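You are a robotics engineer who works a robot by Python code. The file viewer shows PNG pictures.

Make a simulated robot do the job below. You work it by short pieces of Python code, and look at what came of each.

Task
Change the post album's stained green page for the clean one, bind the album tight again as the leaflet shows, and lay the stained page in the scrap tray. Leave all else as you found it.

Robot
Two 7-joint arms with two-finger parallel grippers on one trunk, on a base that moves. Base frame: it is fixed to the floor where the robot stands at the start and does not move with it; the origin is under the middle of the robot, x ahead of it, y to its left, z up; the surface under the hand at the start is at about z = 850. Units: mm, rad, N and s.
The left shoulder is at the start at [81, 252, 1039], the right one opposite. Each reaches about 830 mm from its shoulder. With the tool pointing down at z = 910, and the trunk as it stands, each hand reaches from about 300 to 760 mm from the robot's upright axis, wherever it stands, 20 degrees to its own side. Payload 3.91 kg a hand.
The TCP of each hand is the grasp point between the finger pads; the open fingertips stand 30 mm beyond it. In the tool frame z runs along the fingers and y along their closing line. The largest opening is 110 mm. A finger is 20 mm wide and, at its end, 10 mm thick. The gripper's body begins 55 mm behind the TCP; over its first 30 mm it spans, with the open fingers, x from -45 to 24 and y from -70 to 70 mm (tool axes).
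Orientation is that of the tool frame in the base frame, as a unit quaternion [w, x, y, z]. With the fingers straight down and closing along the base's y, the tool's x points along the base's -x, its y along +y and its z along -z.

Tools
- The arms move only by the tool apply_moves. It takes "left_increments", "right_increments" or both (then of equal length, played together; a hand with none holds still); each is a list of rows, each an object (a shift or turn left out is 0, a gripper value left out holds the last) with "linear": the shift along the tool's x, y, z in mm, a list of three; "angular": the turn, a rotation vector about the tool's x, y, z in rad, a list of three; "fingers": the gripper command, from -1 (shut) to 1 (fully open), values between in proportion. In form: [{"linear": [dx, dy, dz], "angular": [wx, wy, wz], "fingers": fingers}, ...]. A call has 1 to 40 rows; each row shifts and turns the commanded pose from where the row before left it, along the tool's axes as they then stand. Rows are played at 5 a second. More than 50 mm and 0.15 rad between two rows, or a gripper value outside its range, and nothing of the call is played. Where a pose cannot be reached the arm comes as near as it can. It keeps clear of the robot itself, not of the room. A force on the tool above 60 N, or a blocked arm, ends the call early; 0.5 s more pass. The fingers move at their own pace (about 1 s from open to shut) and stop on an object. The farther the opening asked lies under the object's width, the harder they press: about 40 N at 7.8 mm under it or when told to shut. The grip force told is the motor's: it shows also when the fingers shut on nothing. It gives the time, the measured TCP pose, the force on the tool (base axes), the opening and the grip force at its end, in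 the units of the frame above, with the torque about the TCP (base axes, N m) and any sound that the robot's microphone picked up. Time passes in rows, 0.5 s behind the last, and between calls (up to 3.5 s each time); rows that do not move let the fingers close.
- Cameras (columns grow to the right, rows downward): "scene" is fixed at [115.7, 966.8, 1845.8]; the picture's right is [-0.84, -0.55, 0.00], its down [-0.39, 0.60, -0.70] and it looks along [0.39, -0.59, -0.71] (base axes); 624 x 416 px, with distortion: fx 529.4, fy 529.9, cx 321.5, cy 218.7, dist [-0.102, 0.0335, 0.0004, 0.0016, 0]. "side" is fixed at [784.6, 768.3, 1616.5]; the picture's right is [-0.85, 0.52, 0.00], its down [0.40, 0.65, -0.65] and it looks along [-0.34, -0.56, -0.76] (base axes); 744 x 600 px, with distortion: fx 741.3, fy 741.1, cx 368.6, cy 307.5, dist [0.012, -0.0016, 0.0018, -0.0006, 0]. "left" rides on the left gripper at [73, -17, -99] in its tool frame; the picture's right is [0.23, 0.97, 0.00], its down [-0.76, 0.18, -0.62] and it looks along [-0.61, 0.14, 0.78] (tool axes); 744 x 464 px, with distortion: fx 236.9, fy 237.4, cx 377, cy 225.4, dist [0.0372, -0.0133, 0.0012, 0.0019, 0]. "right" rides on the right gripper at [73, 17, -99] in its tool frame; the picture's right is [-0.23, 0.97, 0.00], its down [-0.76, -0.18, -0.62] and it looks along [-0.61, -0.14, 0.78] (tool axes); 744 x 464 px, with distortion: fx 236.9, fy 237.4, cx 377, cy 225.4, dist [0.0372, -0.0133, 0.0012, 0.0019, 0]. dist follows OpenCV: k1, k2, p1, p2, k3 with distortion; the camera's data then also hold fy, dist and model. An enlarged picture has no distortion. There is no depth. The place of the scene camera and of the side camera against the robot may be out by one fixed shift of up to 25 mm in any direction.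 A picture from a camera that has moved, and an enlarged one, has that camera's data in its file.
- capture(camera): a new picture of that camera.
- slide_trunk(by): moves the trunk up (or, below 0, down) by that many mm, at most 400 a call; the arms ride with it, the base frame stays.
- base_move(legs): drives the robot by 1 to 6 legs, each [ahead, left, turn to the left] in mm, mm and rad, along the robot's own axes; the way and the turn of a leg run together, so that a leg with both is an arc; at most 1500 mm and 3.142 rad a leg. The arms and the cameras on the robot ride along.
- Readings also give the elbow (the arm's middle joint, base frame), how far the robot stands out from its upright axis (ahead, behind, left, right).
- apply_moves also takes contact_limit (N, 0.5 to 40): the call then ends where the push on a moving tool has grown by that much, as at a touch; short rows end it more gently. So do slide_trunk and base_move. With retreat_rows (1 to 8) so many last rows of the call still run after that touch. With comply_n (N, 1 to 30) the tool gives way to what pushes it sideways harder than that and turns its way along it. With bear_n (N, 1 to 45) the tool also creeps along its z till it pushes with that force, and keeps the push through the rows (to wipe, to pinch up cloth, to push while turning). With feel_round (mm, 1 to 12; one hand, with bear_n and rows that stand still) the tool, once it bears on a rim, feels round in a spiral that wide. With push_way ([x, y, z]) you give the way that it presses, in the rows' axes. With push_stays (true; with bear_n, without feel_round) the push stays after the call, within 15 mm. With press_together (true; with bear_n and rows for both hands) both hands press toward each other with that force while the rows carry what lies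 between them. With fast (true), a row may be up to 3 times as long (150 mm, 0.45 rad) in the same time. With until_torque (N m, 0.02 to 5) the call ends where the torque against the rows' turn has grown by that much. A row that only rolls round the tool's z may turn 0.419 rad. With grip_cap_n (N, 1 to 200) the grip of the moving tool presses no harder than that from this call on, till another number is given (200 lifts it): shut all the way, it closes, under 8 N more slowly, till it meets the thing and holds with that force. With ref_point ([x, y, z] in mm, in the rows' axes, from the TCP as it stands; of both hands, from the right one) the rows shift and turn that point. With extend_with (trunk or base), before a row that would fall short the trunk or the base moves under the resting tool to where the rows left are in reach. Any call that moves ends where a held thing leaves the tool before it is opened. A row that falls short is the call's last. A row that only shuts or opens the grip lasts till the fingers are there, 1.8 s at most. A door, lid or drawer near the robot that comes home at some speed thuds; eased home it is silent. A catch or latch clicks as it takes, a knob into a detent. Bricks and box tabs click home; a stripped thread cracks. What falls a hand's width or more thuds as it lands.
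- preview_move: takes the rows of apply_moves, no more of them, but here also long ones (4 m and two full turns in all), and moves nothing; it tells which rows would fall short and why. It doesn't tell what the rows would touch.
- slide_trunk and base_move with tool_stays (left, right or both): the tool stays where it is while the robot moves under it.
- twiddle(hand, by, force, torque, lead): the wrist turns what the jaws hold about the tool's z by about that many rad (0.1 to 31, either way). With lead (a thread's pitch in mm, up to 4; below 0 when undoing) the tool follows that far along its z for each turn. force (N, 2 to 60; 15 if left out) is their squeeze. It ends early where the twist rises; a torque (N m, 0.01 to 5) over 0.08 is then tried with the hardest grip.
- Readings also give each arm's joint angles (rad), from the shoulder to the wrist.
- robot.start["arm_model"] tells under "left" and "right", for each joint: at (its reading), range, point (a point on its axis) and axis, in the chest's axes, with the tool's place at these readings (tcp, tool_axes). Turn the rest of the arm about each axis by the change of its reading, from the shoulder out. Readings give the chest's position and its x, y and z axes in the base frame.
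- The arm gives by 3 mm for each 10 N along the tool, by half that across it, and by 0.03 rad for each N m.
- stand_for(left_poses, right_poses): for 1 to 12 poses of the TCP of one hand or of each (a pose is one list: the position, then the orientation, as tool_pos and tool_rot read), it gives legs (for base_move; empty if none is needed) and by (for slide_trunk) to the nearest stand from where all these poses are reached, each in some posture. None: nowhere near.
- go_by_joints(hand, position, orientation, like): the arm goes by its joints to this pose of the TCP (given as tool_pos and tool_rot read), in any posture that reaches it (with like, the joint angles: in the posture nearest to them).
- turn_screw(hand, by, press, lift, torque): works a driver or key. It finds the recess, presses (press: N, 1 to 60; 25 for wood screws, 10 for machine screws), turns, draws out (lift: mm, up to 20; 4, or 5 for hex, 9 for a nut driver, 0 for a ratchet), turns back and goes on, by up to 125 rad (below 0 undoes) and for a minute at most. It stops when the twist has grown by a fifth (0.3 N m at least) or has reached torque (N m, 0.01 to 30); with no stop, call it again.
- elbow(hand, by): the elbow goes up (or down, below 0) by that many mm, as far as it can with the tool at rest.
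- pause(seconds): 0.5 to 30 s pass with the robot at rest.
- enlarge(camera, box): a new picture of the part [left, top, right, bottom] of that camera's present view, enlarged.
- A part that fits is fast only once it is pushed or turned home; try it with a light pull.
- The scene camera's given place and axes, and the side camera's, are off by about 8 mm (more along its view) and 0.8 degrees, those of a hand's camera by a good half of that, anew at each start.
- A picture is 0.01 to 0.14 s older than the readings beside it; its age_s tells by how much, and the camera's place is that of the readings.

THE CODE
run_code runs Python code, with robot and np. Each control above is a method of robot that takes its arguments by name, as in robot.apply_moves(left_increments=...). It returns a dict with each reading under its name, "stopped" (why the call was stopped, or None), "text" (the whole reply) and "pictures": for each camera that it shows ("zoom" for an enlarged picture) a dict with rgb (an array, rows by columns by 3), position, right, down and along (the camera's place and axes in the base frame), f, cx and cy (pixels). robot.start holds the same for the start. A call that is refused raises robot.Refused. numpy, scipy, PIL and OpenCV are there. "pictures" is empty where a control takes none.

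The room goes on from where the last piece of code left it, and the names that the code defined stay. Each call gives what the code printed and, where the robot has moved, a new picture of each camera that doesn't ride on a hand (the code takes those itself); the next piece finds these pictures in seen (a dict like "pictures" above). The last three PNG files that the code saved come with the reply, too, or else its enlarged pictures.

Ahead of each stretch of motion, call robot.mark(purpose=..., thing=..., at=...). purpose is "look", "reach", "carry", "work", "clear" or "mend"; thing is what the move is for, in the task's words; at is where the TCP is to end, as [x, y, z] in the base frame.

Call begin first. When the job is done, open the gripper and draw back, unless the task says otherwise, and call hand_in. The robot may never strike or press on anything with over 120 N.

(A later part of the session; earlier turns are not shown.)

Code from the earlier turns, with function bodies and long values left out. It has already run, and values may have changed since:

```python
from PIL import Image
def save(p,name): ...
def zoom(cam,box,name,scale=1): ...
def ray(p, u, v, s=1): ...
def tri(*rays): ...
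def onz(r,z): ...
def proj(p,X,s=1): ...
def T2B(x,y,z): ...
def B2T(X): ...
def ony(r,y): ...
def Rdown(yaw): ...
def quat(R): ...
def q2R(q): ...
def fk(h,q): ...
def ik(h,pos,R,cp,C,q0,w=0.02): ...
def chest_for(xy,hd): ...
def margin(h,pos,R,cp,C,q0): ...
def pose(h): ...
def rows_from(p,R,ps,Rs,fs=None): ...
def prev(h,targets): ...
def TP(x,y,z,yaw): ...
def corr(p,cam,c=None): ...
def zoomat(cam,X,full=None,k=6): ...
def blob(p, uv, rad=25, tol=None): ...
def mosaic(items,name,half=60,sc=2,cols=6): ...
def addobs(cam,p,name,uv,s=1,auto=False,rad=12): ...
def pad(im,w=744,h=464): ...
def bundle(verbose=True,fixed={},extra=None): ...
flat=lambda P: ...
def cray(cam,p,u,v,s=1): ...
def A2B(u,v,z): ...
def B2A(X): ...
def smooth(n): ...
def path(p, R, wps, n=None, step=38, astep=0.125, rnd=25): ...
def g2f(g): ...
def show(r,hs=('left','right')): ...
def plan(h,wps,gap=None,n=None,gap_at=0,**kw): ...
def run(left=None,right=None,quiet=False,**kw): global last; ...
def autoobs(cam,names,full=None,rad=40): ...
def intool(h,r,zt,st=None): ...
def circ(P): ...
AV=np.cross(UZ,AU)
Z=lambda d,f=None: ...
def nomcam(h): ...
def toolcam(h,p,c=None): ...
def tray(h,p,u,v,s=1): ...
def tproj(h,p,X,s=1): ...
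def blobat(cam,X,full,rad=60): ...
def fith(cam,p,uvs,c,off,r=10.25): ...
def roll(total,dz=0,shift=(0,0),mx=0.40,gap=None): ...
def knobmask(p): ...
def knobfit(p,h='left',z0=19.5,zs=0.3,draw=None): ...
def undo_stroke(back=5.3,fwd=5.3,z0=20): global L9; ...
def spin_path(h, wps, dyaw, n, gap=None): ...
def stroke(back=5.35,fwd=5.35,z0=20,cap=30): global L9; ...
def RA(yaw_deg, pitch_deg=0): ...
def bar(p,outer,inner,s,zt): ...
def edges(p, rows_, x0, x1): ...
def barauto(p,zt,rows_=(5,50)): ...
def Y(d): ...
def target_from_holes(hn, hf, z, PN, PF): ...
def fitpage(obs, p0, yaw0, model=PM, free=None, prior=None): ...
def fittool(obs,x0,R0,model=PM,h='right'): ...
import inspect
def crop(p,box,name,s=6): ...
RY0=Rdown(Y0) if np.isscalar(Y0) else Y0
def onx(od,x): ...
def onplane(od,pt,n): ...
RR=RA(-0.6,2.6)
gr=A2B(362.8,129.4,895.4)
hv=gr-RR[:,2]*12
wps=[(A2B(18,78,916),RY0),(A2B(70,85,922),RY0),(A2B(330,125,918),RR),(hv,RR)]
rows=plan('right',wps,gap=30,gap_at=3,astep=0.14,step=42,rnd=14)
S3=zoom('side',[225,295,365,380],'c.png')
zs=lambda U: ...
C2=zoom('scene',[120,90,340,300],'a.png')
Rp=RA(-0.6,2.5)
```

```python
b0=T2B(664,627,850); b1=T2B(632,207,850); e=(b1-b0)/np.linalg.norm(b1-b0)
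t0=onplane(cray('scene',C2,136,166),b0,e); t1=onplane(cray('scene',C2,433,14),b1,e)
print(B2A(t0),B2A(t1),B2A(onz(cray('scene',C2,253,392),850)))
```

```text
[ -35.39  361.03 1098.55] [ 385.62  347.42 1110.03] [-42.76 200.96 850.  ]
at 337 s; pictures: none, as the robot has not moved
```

```python
hv=A2B(283,152.5,899)
robot.mark(purpose='mend',thing='spacer on the red page',at=A2B(283,152.5,892.5).tolist())
r=run(right=plan('right',[(A2B(310,148,904),Rp),(hv,Rp)],gap=4,n=5))
R41=zoom('right',[335,130,459,208],'a.png'); R42=zoom('right',[400,60,660,220],'b.png')
S4=zoom('side',[200,300,300,380],'c.png')
```

```text
t 338.6 stopped: None
  right [640.5 198.9 901. ] A [284.36 152.93 901.  ] yawA -0.75 tilt [2.58 0.27] F [-0.2, -0.5, 0.4] T [0.03, 0.0, -0.05] gap 3.4 grip 0.1 q [ 2.17  0.55 -1.45  1.88  1.62 -1.74 -0.08]
  >> right joints allow a turn about the tool's z of: [3.142, -2.793]
at 339 s; pictures: scene, side, a.png, b.png, c.png
```

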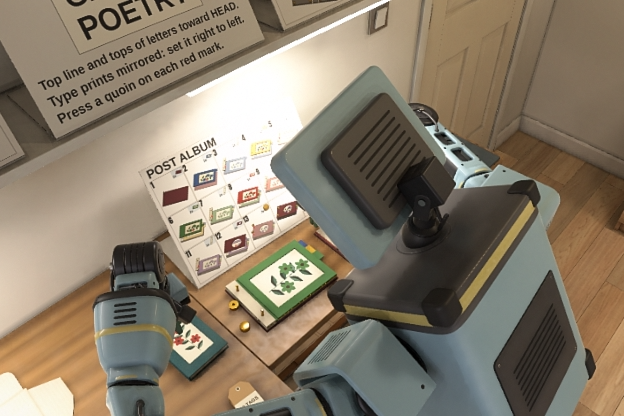

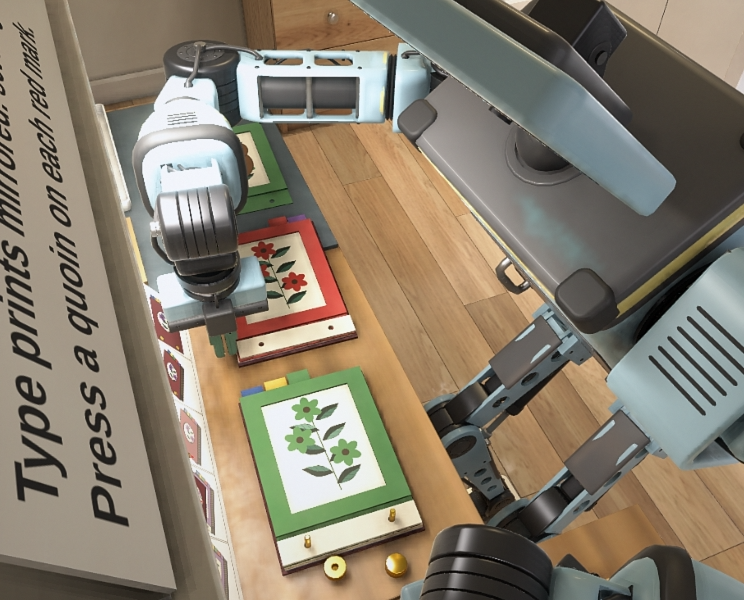

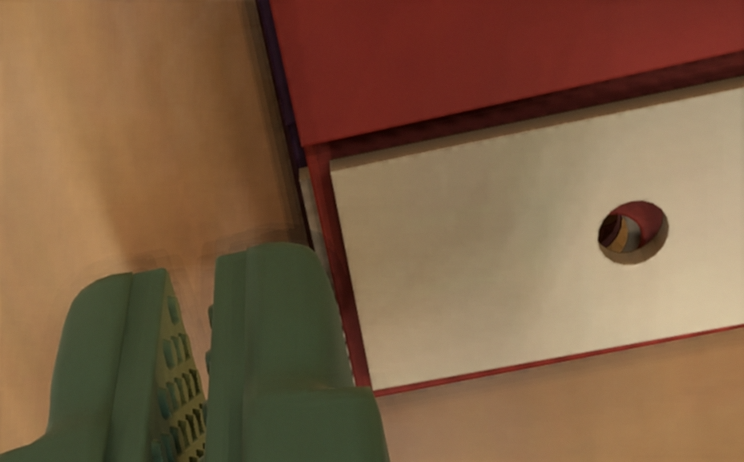

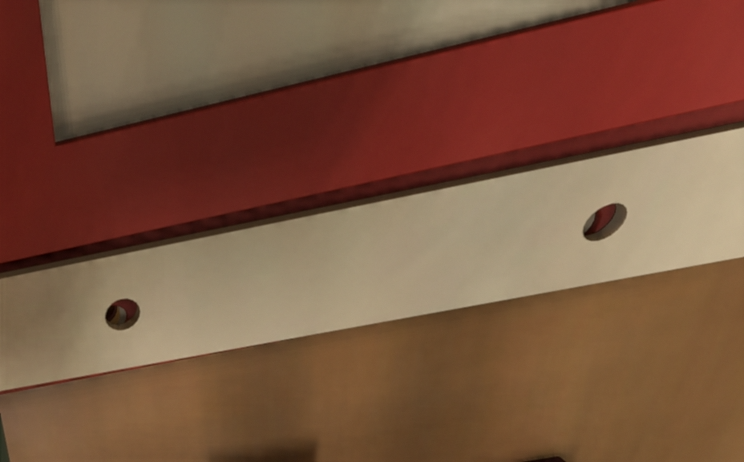

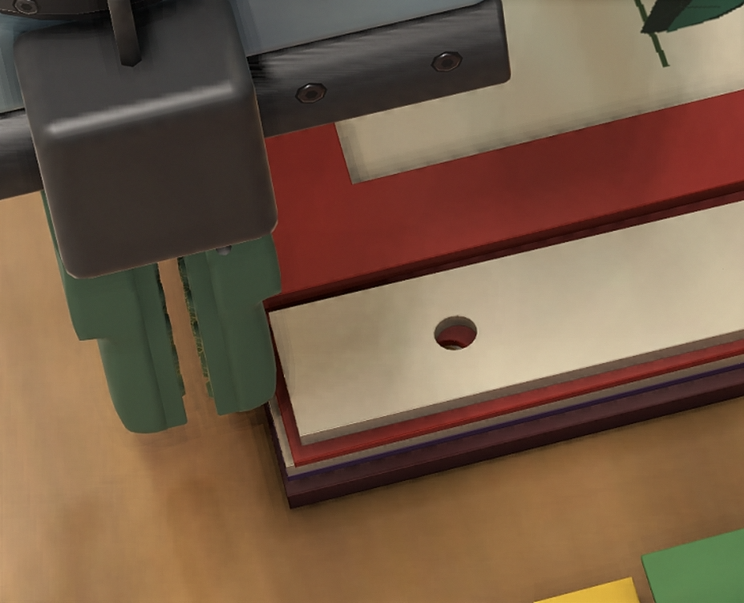

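```python
p,R=pose('right'); n=R.T@Rp[:,2]; print(n)
for zt in (34,35,36,37):
    pt=np.array([0,15,zt]); O=lambda P_,uv,dz=0: onplane(tray('right',P_,*uv),pt+np.array([0,0,dz]),n)
    hf=O(R41,(633,232.5)); hn=O(R42,(605,222))
    print(zt,'holes',hf,hn,np.linalg.norm(hf-hn).round(2),'corners',O(R41,(330,171)),O(R41,(373,391)),'frame',O(R41,(303,147)),'sheet edge',O(R41,(356,385),3),O(R41,(500,372),3),O(R41,(500,368)))
```

```text
[-0.  0.  1.]
34 holes [ 1.19 43.28 33.87] [  0.25 131.42  33.45] 88.15 corners [14.11 15.   34.02] [-11.33  14.8   33.99] frame [17.05 12.92 34.03] sheet edge [-12.01  12.97  36.99] [-13.81  28.63  36.92] [-11.46  28.52  33.92]
35 holes [ 0.67 43.45 34.87] [ -0.27 132.26  34.44] 88.82 corners [13.69 14.95 35.02] [-11.95  14.75  34.99] frame [16.65 12.86 35.03] sheet edge [-12.62  12.91  37.99] [-14.43  28.69  37.92] [-12.07  28.57  34.92]
36 holes [ 0.15 43.62 35.86] [ -0.8  133.11  35.44] 89.49 corners [13.27 14.91 36.02] [-12.56  14.71  35.98] frame [16.25 12.8  36.03] sheet edge [-13.23  12.85  38.99] [-15.05  28.75  38.91] [-12.69  28.63  35.92]
37 holes [-0.38 43.79 36.86] [ -1.33 133.95  36.43] 90.16 corners [12.84 14.87 37.02] [-13.18  14.66  36.98] frame [15.85 12.74 37.03] sheet edge [-13.84  12.79  39.99] [-15.67  28.81  39.91] [-13.31  28.69  36.92]
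at 339 s; pictures: none, as the robot has not moved
```

```python
r=run(right=[Z(4),Z(2.8),{'linear':[0,0.8,1.3]}],contact_limit=2.5)
R41=zoom('right',[335,130,459,208],'a.png'); R42=zoom('right',[400,60,660,220],'b.png')
S4=zoom('side',[200,300,300,380],'c.png')
```

```text
t 339.5 stopped: None
  right [641.5 199.1 891.9] A [283.95 153.86 891.9 ] yawA -0.75 tilt [2.58 0.27] F [0.3, -0.1, 0.6] T [0.0, 0.04, -0.02] gap 3.4 grip 0.1 q [ 2.16  0.56 -1.45  1.89  1.6  -1.73 -0.08]
  >> right joints allow a turn about the tool's z of: [3.142, -2.793]
at 340 s; pictures: scene, side, a.png, b.png, c.png
```

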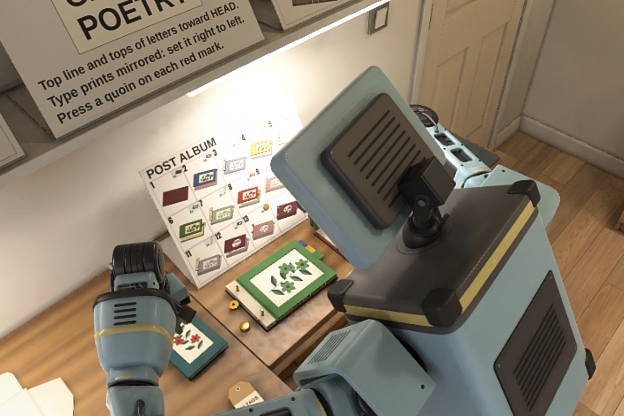

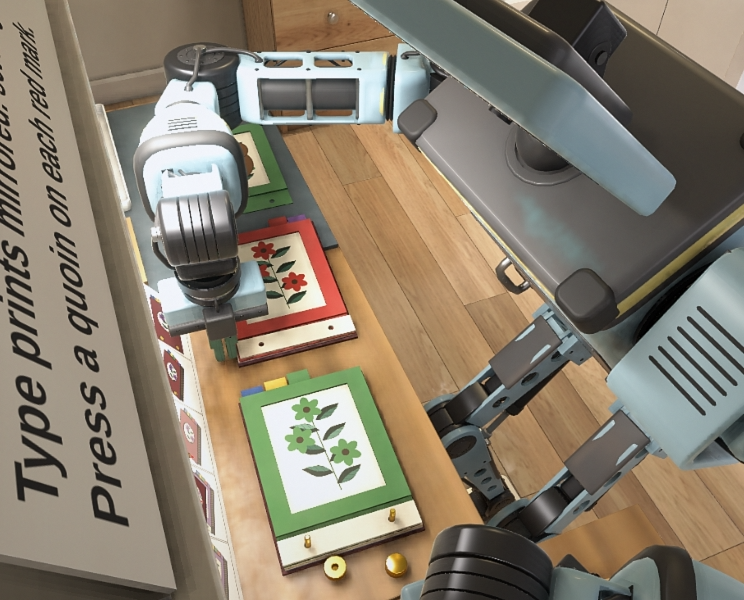

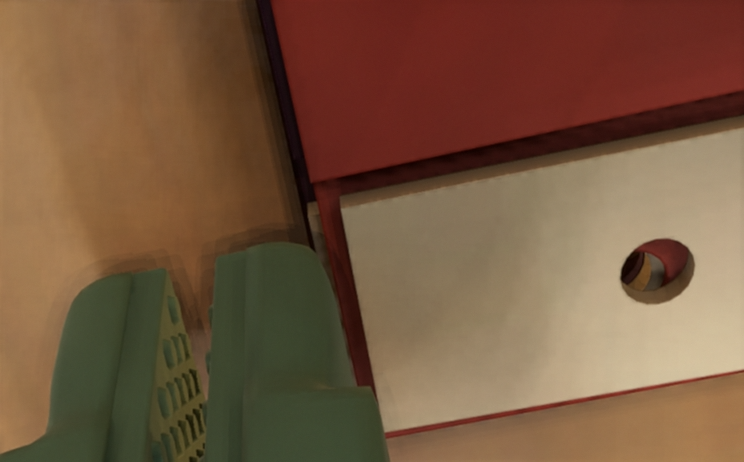

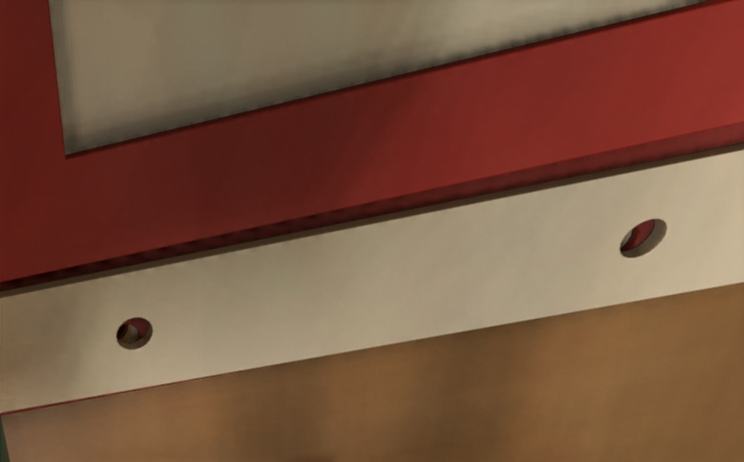

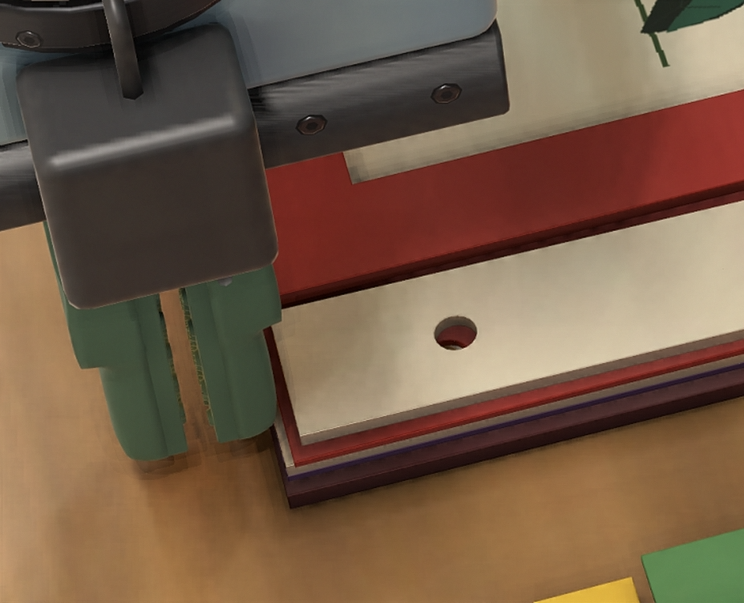

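```python
for zt in (27,28,29):
    pt=np.array([0,15,zt]); O=lambda P_,uv,dz=0: onplane(tray('right',P_,*uv),pt+np.array([0,0,dz]),n)
    hf=O(R41,(657,271.5)); hn=O(R42,(643.5,238))
    print(zt,'holes',hf,hn,np.linalg.norm(hf-hn).round(2),'corners',O(R41,(340,208)),O(R41,(385,432)),'frame',O(R41,(311,183)))
```

```text
27 holes [ 0.24 44.08 26.86] [ -0.65 133.14  26.44] 89.07 corners [13.3  15.53 27.02] [-12.21  15.48  26.98] frame [16.31 13.37 27.03]
28 holes [-0.31 44.27 27.86] [ -1.22 134.05  27.43] 89.79 corners [12.85 15.48 28.01] [-12.87  15.44  27.98] frame [15.88 13.31 28.03]
29 holes [-0.87 44.46 28.86] [ -1.78 134.95  28.43] 90.5 corners [12.4  15.44 29.01] [-13.52  15.4   28.98] frame [15.45 13.25 29.03]
at 340 s; pictures: none, as the robot has not moved
```

```python
r=run(right=[{'linear':[0,2.5,0]},{'linear':[-0.3,2.5,0]},{'linear':[-0.45,2.5,0]},{'linear':[-0.45,2.5,0]},{'linear':[-0.3,1.5,0]}])
R41=zoom('right',[335,130,459,208],'a.png'); R42=zoom('right',[440,60,720,220],'b.png')
S3=zoom('side',[225,295,365,380],'c.png')
```

```text
t 340.7 stopped: None
  right [628.4 202.5 891.9] A [283.52 140.33 891.9 ] yawA -0.75 tilt [2.56 0.43] F [-0.2, -0.9, 1.1] T [-0.02, -0.04, 0.02] gap 3.4 grip 0.2 q [ 2.16  0.56 -1.45  1.93  1.61 -1.73 -0.04]
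  >> right joints allow a turn about the tool's z of: [2.967, -2.967]
at 341 s; pictures: scene, side, a.png, b.png, c.png
```

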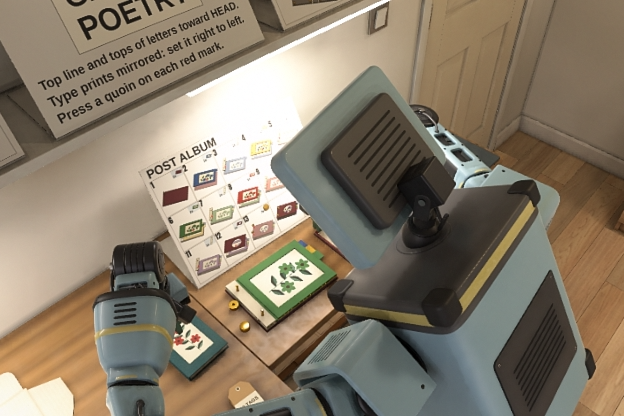

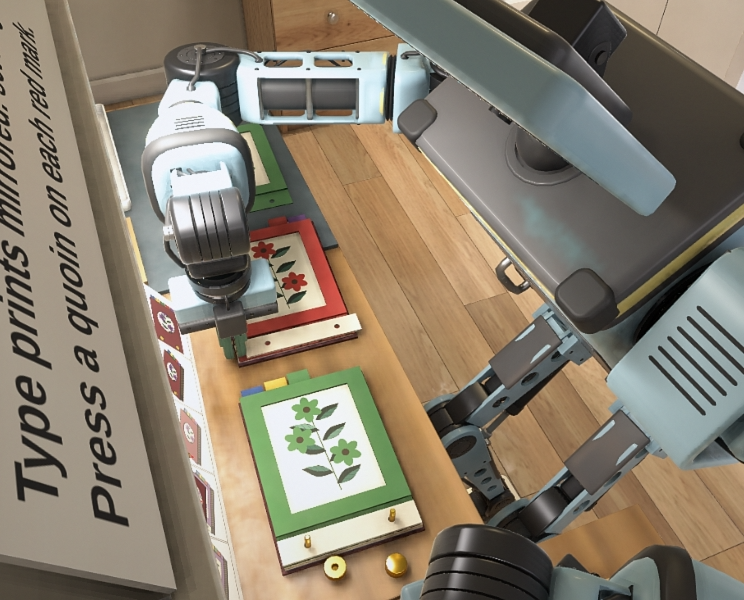

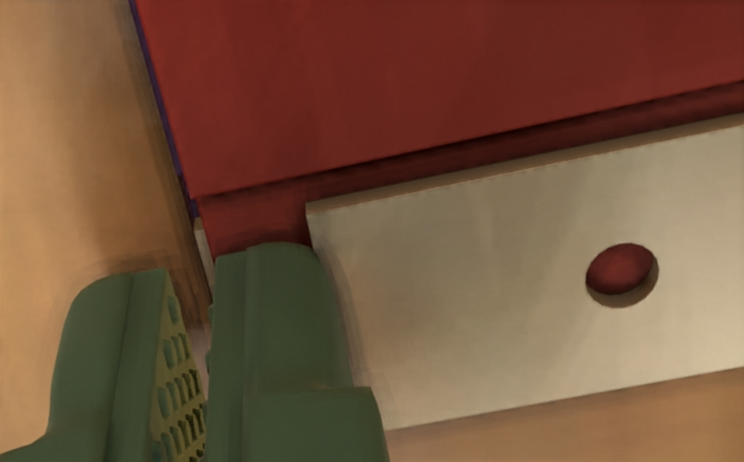

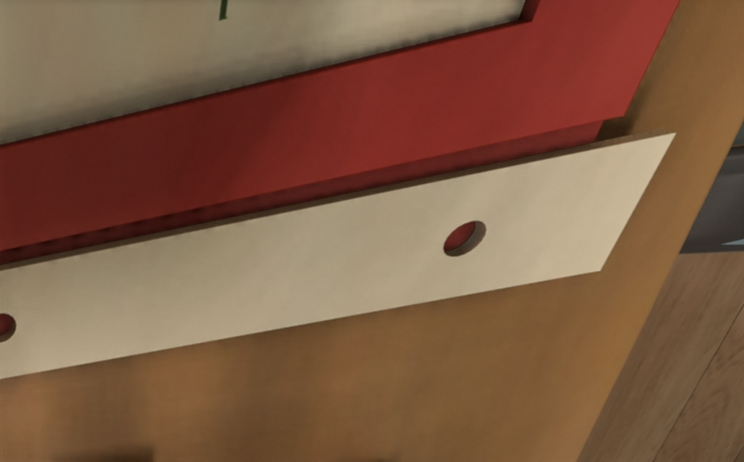

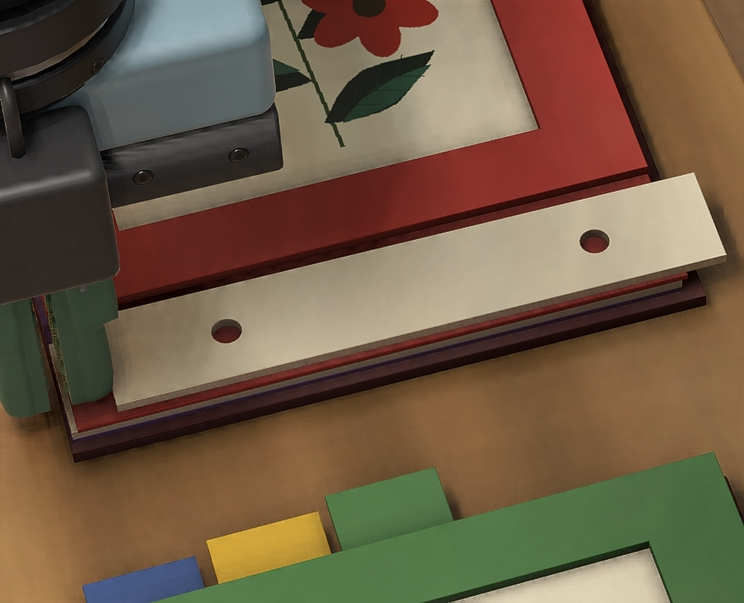

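```python
p,R=pose('right'); n=R.T@Rp[:,2]
pt=np.array([0,15,28]); O=lambda P_,uv,dz=0: onplane(tray('right',P_,*uv),pt+np.array([0,0,dz]),n)
hf=O(R41,(622,275.5)); hn=O(R42,(464.5,238.5)); ff=O(R41,(189,197)); fn=O(R42,(624,116)); e1=O(R42,(675,133)); e2=O(R42,(601,271))
print(hf,hn,np.linalg.norm(hf-hn),ff,fn,np.linalg.norm(ff-fn),e1,e2)
ev=(fn-ff)/np.linalg.norm(fn-ff); eu=np.cross(ev,n); print(eu)
for nm,h in (('hf',hf),('hn',hn),('e1',e1),('e2',e2)): print(nm,'dU',((h-ff)@eu+18.9).round(2),'along',((h-ff)@ev).round(2))
SS=lambda P_,uv: B2A(onz(cray('side',P_,*uv),zs(B2A(onz(cray('side',P_,*uv),865))[0])))
for nm,uv in dict(hf=(226.5,331),hn=(594.5,241),e1=(694,173),e2=(726,256),fr_n=(648,167)).items(): print(nm,SS(S3,uv))
```

```text
[ 0.04 40.92 27.8 ] [ -0.25 129.97  27.13] 89.04529885618649 [17.02  1.84 28.12] [ 17.35 148.73  27.01] 146.89633679074436 [ 12.34 158.74  26.93] [-13.37 158.69  26.9 ]
[ 1. -0.  0.]
hf dU 1.83 along 39.04
hn dU 1.34 along 128.09
e1 dU 13.87 along 156.89
e2 dU -11.84 along 156.79
hf [282.35 101.16 864.69]
hn [280.88  11.49 864.62]
e1 [293.03 -17.48 865.17]
e2 [267.   -16.96 864.  ]
fr_n [298.19  -7.45 865.41]
at 341 s; pictures: none, as the robot has not moved
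```

```python
Rq=RA(0.3,2.5)
e=p+R@np.array([-0.6,159.9,27.9])     # middle of the spacer's near end, top edge
tgt=e-Rq@np.array([0,-11.1-2.5,27.3]); print(B2A(tgt))
robot.mark(purpose='mend',thing='spacer on the red page',at=tgt.tolist())
up=np.array([0,0,1.])
wps=[(p+AV*1.0+up*8,R),(tgt+up*8-AV*1.0,Rq),(tgt,Rq)]
rows=plan('right',wps,rnd=5,n=10)
print([np.round(x['linear'],1).tolist() for x in rows])
```

```text
[281.02 -32.93 889.98]
[[0.2, -0.3, -5.1], [0.1, 13.4, -2.8], [-0.1, 24.3, 0.1], [-0.1, 24.5, 0.1], [-0.2, 24.5, 0.1], [-0.3, 24.5, 0.2], [-0.3, 24.5, 0.2], [-0.4, 24.3, 0.2], [-0.4, 13.5, 3.0], [-0.2, -0.2, 5.1]]
at 341 s; pictures: none, as the robot has not moved
```

```python
wps=[(p+AV*1.0+up*9,R),(tgt+up*9,Rq),(tgt+up*6,Rq)]
r=run(right=plan('right',wps,rnd=5,n=8))
R41=zoom('right',[255,150,379,228],'a.png'); R42=zoom('right',[90,140,370,300],'b.png')
S3=zoom('side',[280,285,420,370],'c.png')
```

```text
t 342.6 stopped: None
  right [460.  243.5 896.4] A [280.69 -32.97 896.4 ] yawA 0.24 tilt [2.5 0.2] F [-0.2, -0.2, 1.1] T [0.03, -0.04, 0.02] gap 3.4 grip 0.0 q [ 2.2   0.46 -1.43  2.43  1.74 -1.69  0.56]
  >> right joints allow a turn about the tool's z of: [2.443, -3.491]
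at 343 s; pictures: scene, side, a.png, b.png, c.png
```

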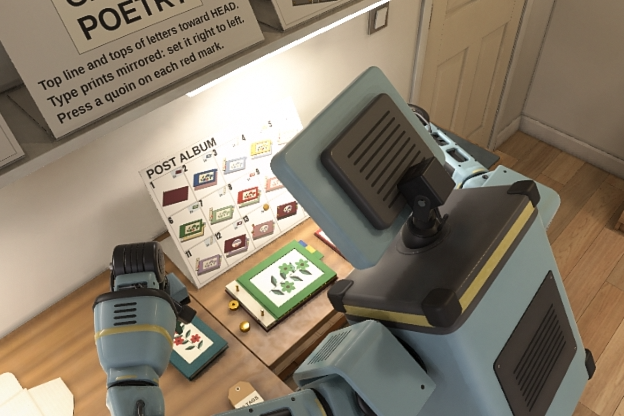

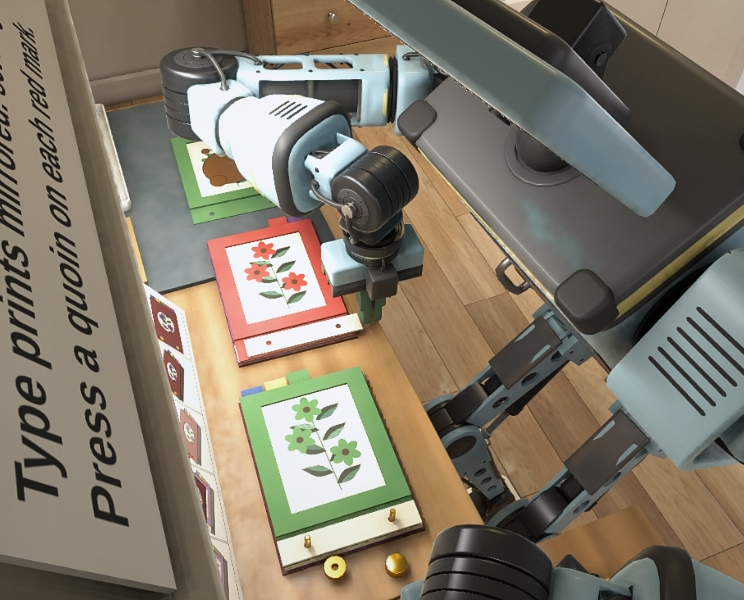

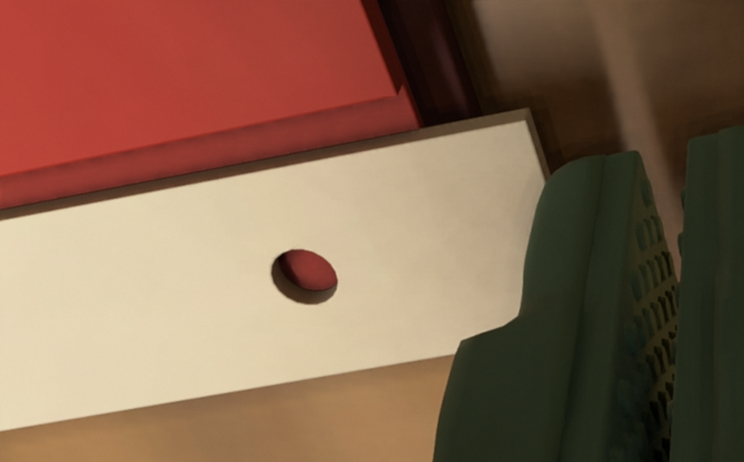

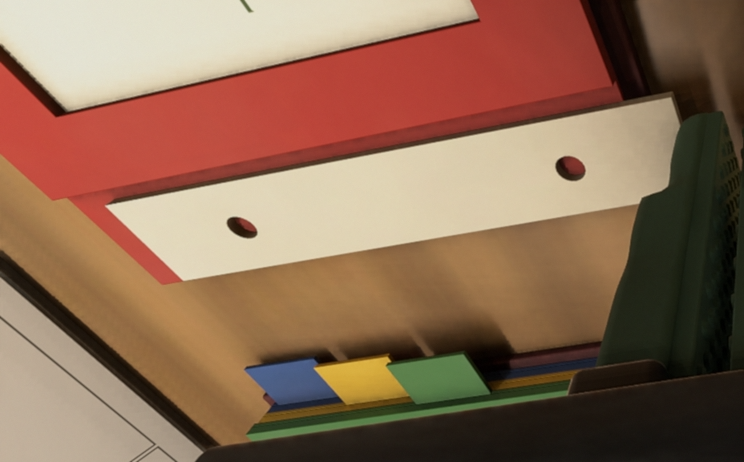

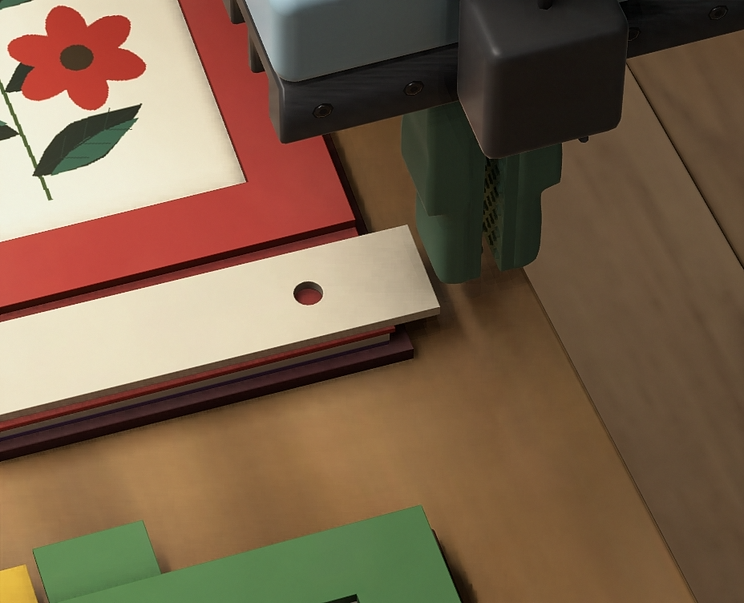

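```python
p,R=pose('right'); n=R.T@Rp[:,2]
for zt in (32,33,34,35):
    pt=np.array([0,-15,zt]); O=lambda P_,uv,dz=0: onplane(tray('right',P_,*uv),pt+np.array([0,0,dz]),n)
    hn=O(R41,(304.5,276.5)); hf=O(R42,(242,227.5))
    print(zt,hn,hf,np.linalg.norm(hf-hn).round(2),'end',O(R41,(526,121)),'far end',O(R42,(106,206)),O(R42,(182,281)),'frame',O(R41,(397,96)),O(R42,(55,200)))
```

```text
32 [  2.15 -41.68  32.09] [   4.   -130.42   32.41] 88.75 end [ 14.14 -12.9   31.99] far end [  17.13 -158.79   32.51] [  -8.14 -159.57   32.51] frame [ 19.44 -24.44  32.04] [  21.39 -169.64   32.55]
33 [  1.62 -42.17  33.1 ] [   3.5  -131.59   33.41] 89.44 end [ 13.71 -13.16  32.99] far end [  16.73 -160.18   33.52] [  -8.74 -160.96   33.52] frame [ 19.05 -24.79  33.04] [  21.02 -171.12   33.56]
34 [  1.1  -42.65  34.1 ] [   2.99 -132.76   34.42] 90.13 end [ 13.28 -13.42  34.  ] far end [  16.32 -161.57   34.52] [  -9.34 -162.36   34.52] frame [ 18.66 -25.14  34.04] [  20.65 -172.59   34.56]
35 [  0.58 -43.13  35.1 ] [   2.48 -133.93   35.42] 90.82 end [ 12.85 -13.68  35.  ] far end [  15.91 -162.96   35.53] [  -9.94 -163.75   35.53] frame [ 18.27 -25.49  35.04] [  20.27 -174.07   35.57]
at 343 s; pictures: none, as the robot has not moved
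```

```python
rows=[{'linear':[1.0,0,4]},{'linear':[0.3,0,2.6]},{'linear':[0,-2.3,0]}]+[{'linear':[-0.42,-2.2,0]}]*4
r=run(right=rows)
R41=zoom('right',[255,150,379,228],'a.png'); R42=zoom('right',[90,140,370,300],'b.png')
S3=zoom('side',[225,295,365,380],'c.png')
```

```text
t 344.5 stopped: None
  right [472.2 240.7 889.3] A [280.73 -20.45 889.3 ] yawA 0.16 tilt [2.52 0.04] F [0.4, 0.4, 0.0] T [0.02, 0.03, 0.01] gap 3.4 grip 0.2 q [ 2.18  0.49 -1.44  2.41  1.71 -1.69  0.5 ]
  >> right joints allow a turn about the tool's z of: [2.618, -3.491]
at 345 s; pictures: scene, side, a.png, b.png, c.png
```

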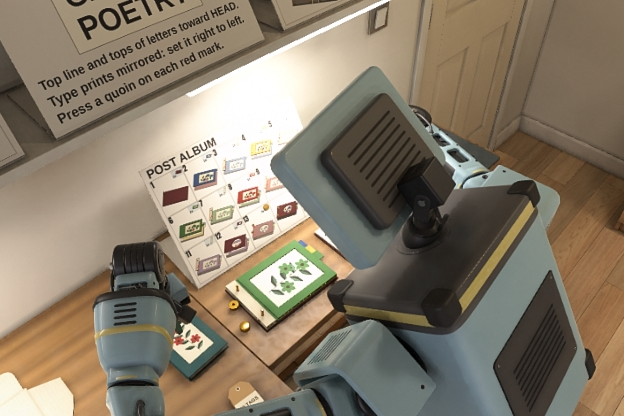

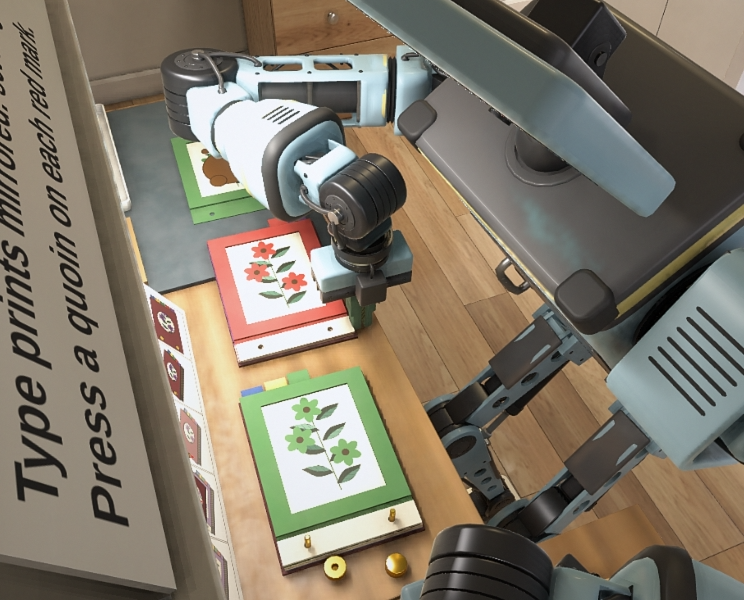

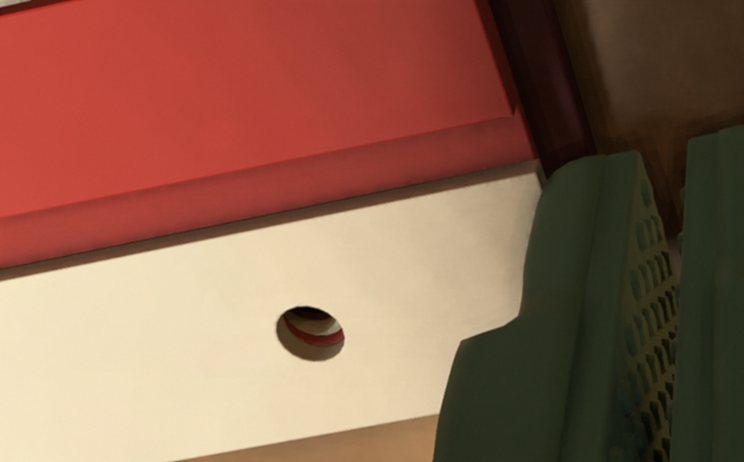

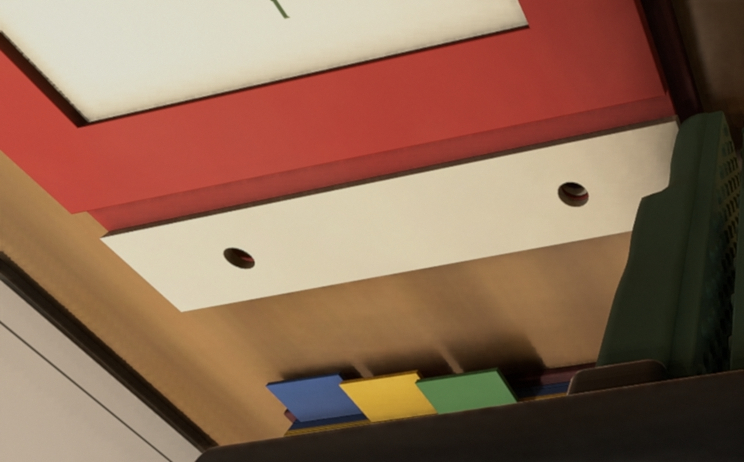

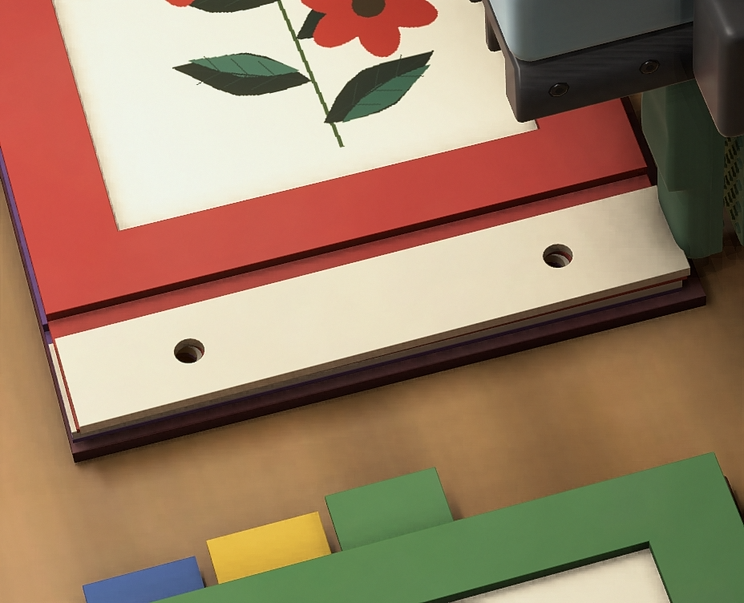

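```python
for nm,uv in dict(hf=(189,351),hn=(557.5,256),ff=(54,338),fs=(80,427),nf=(656,185),ns=(690,268),fr_n=(648,167),fr_f=(48,315)).items(): print(nm,SS(S3,uv))
p,R=pose('right'); n=R.T@Rp[:,2]
pt=np.array([0,-15,26.5]); O=lambda P_,uv,dz=0: onplane(tray('right',P_,*uv),pt+np.array([0,0,dz]),n)
hn=O(R41,(310.5,333.5)); hf=O(R42,(239.5,258)); fn=O(R41,(513,116)); ff=O(R42,(72,213))
print(hn,hf,np.linalg.norm(hf-hn),fn,ff)
ev=(fn-ff)/np.linalg.norm(fn-ff); eu=np.cross(ev,n)
for nm,h in (('hf',hf),('hn',hn)): print(nm,'dU',((h-ff)@eu+18.9).round(2),'along from centre',((h-(ff+fn)/2)@ev).round(2))
S4=zoom('side',[222,315,292,371],'a.png'); S5=zoom('side',[305,298,375,354],'b.png')
```

```text
hf [279.5  110.83 864.56]
hn [279.35  21.18 864.55]
ff [292.8  139.84 865.16]
fs [266.48 139.6  863.97]
nf [292.38  -7.61 865.14]
ns [266.28  -7.7  863.96]
fr_n [298.19  -7.45 865.41]
fr_f [299.69 139.74 865.48]
[ -1.65 -41.22  26.52] [  -1.19 -131.12   26.58] 89.90920916480876 [ 17.25 -12.52  26.51] [  19.61 -160.31   26.61]
hf dU -1.44 along from centre -44.39
hn dU -0.45 along from centre 45.51
at 345 s; pictures: a.png, b.png
```

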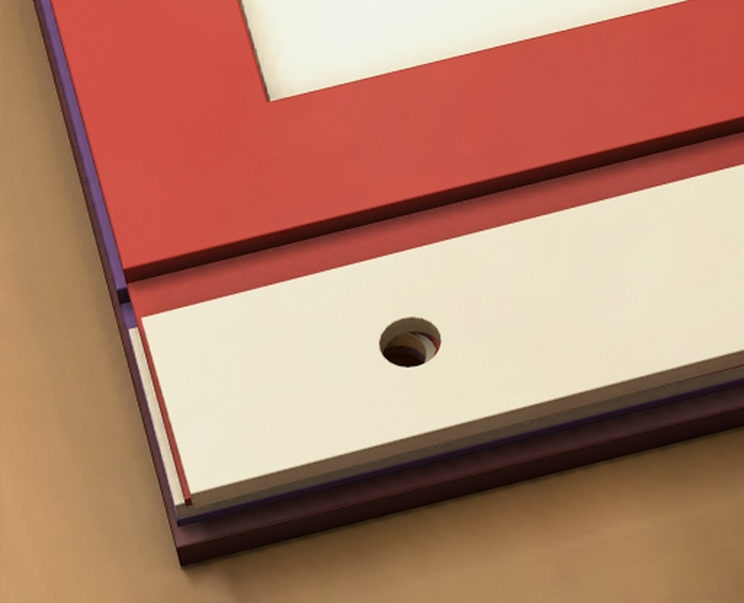

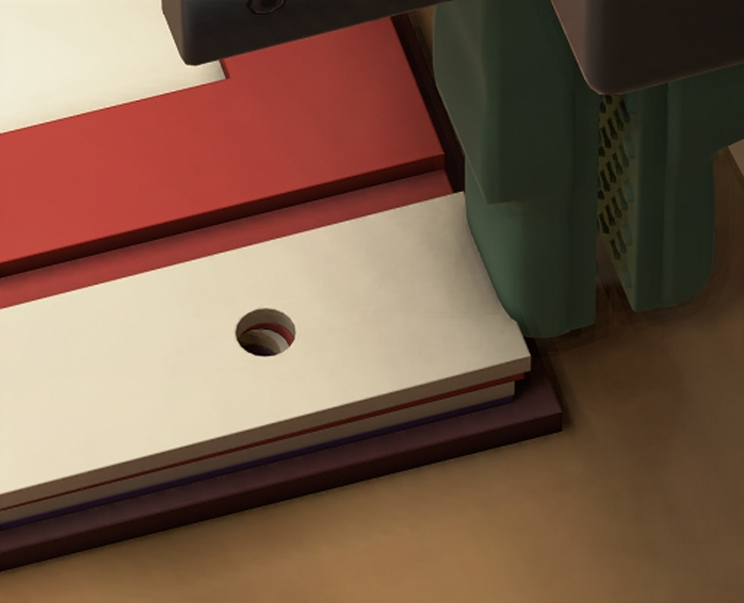

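```python
RR=RA(-0.6,2.5); gr=A2B(364.5,128.8,895.4); hv=gr-RR[:,2]*8
robot.mark(purpose='reach',thing='red page with its spacer',at=gr.tolist())
wps=[(p-AV*2+up*3,R),(p-AV*2+up*16,R),(hv+up*4,RR),(hv,RR)]
r=run(right=plan('right',wps,gap=30,gap_at=3,rnd=6,n=10))
R41=zoom('right',[305,150,445,260],'a.png')
print(barauto(R41,35))
```

```text
t 346.9 stopped: None
  right [601.  123.8 902.7] A [366.33 130.97 902.7 ] yawA -0.32 tilt [ 2.4  -0.31] F [-0.3, 0.0, -0.8] T [0.0, 0.03, 0.02] gap 30.6 grip 0.0 q [ 2.17  0.81 -1.41  2.08  1.66 -1.76 -0.14]
  >> right joints allow a turn about the tool's z of: [3.142, -2.793]
bar [[-8.98, 12.46], [-9.16, 12.5]]
1.706231621905816
at 347 s; pictures: scene, side, a.png
```

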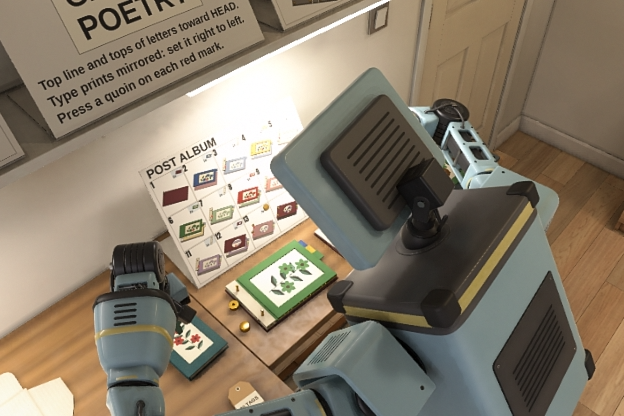

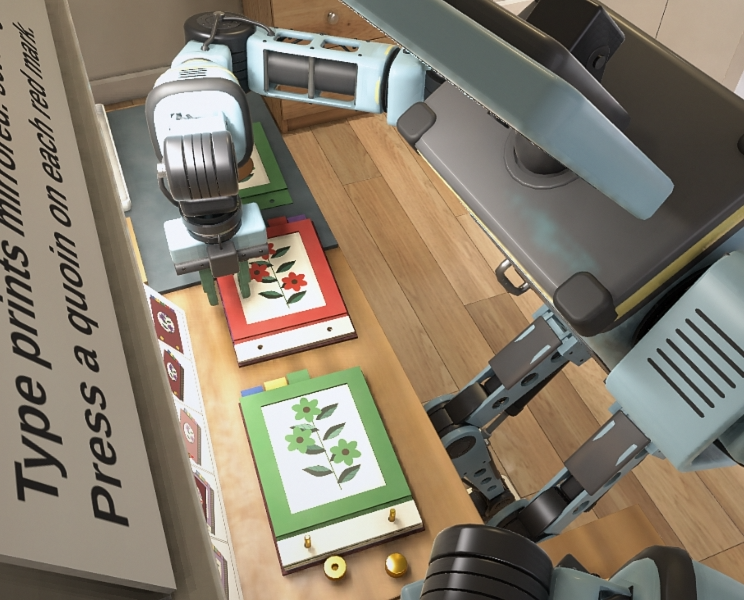

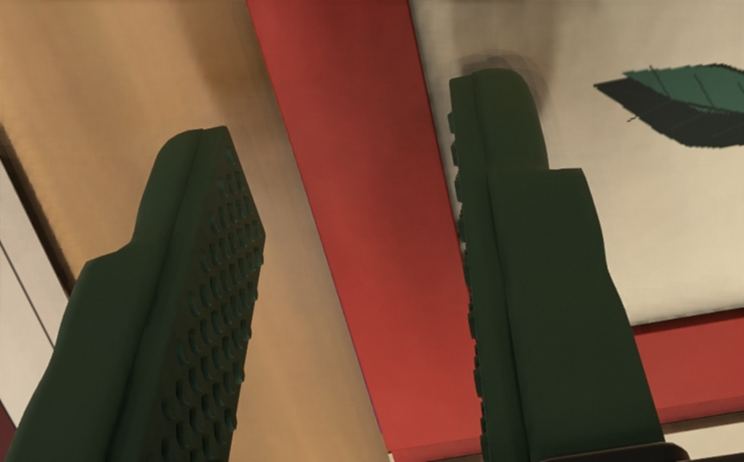

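```python
r=run(right=[{'linear':[0,1.5,2.5],'angular':[0,0,np.radians(0.25)]},Z(2.2),Z(1.5),Z(1),Z(0.8),Z(0.8),Z(0.8)],contact_limit=2.5)
R41=zoom('right',[305,150,445,260],'a.png')
print(barauto(R41,27.5))
```

```text
t 349.0 stopped: stopped in row 7 (right hand): the force on the tool changed by as much as was asked; the commanded pose now lies on the row's line, as far along as the tool got
  right [597.1 127.4 896.4] A [363.68 126.37 896.4 ] yawA -0.32 tilt [ 2.4  -0.31] F [-0.4, -0.2, 0.5] T [-0.02, -0.02, -0.01] gap 30.6 grip 0.1 q [ 2.15  0.81 -1.41  2.1   1.65 -1.75 -0.13]
  >> right joints allow a turn about the tool's z of: [3.142, -2.793]
  >> stopped in row 7 (right hand): the force on the tool changed by as much as was asked; the commanded pose now lies on the row's line, as far along as the tool got
bar [[-12.54, 9.19], [-12.61, 9.11]]
-1.7118768803986963
at 349 s; pictures: scene, side, a.png
```

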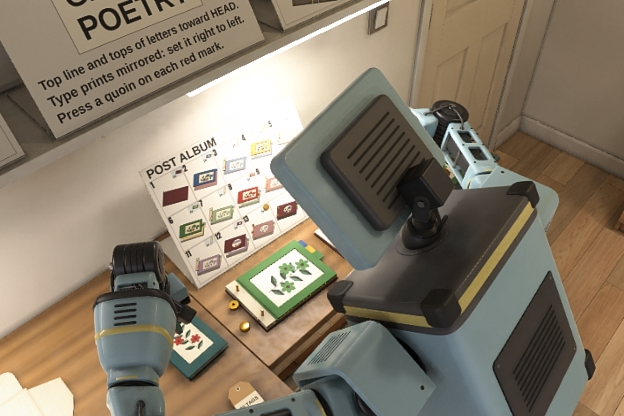

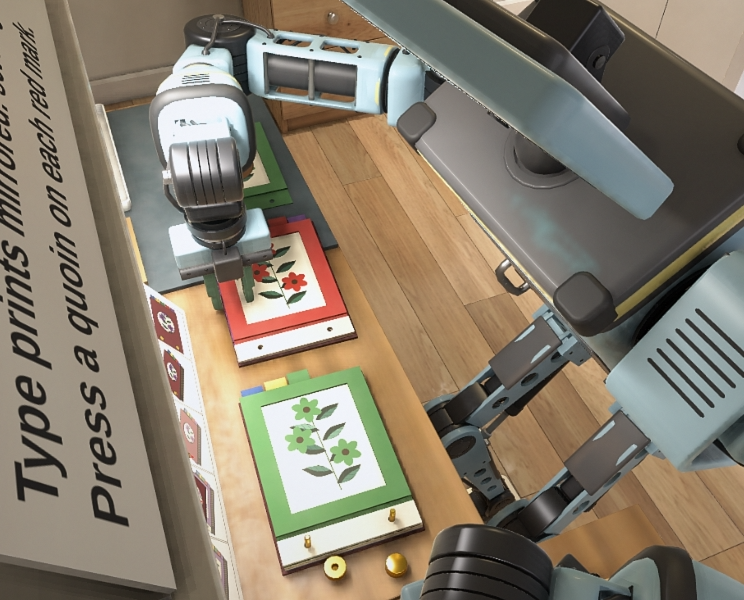

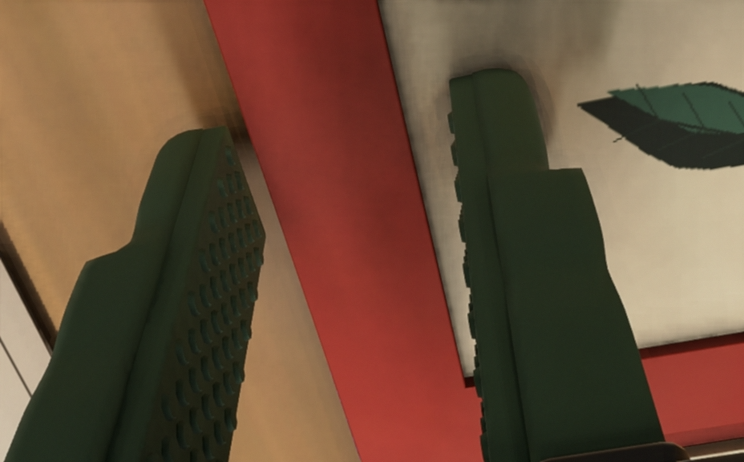

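```python
r=run(right=[{'linear':[0,-1.3,-0.3]},{'fingers':g2f(25)},{'fingers':-1}])
R41=zoom('right',[305,150,445,260],'a.png'); R42=zoom('right',[420,0,700,260],'b.png')
S3=zoom('side',[225,295,365,380],'c.png')
```

```text
t 350.0 stopped: None
  right [598.4 126.5 895.2] A [364.27 127.84 895.2 ] yawA -0.41 tilt [ 2.4  -0.31] F [0.2, -0.3, 0.5] T [0.01, -0.01, 0.02] gap 20.8 grip 39.1 q [ 2.15  0.81 -1.41  2.09  1.64 -1.75 -0.13]
  >> right joints allow a turn about the tool's z of: [3.142, -2.793]
at 350 s; pictures: scene, side, a.png, b.png, c.png
```

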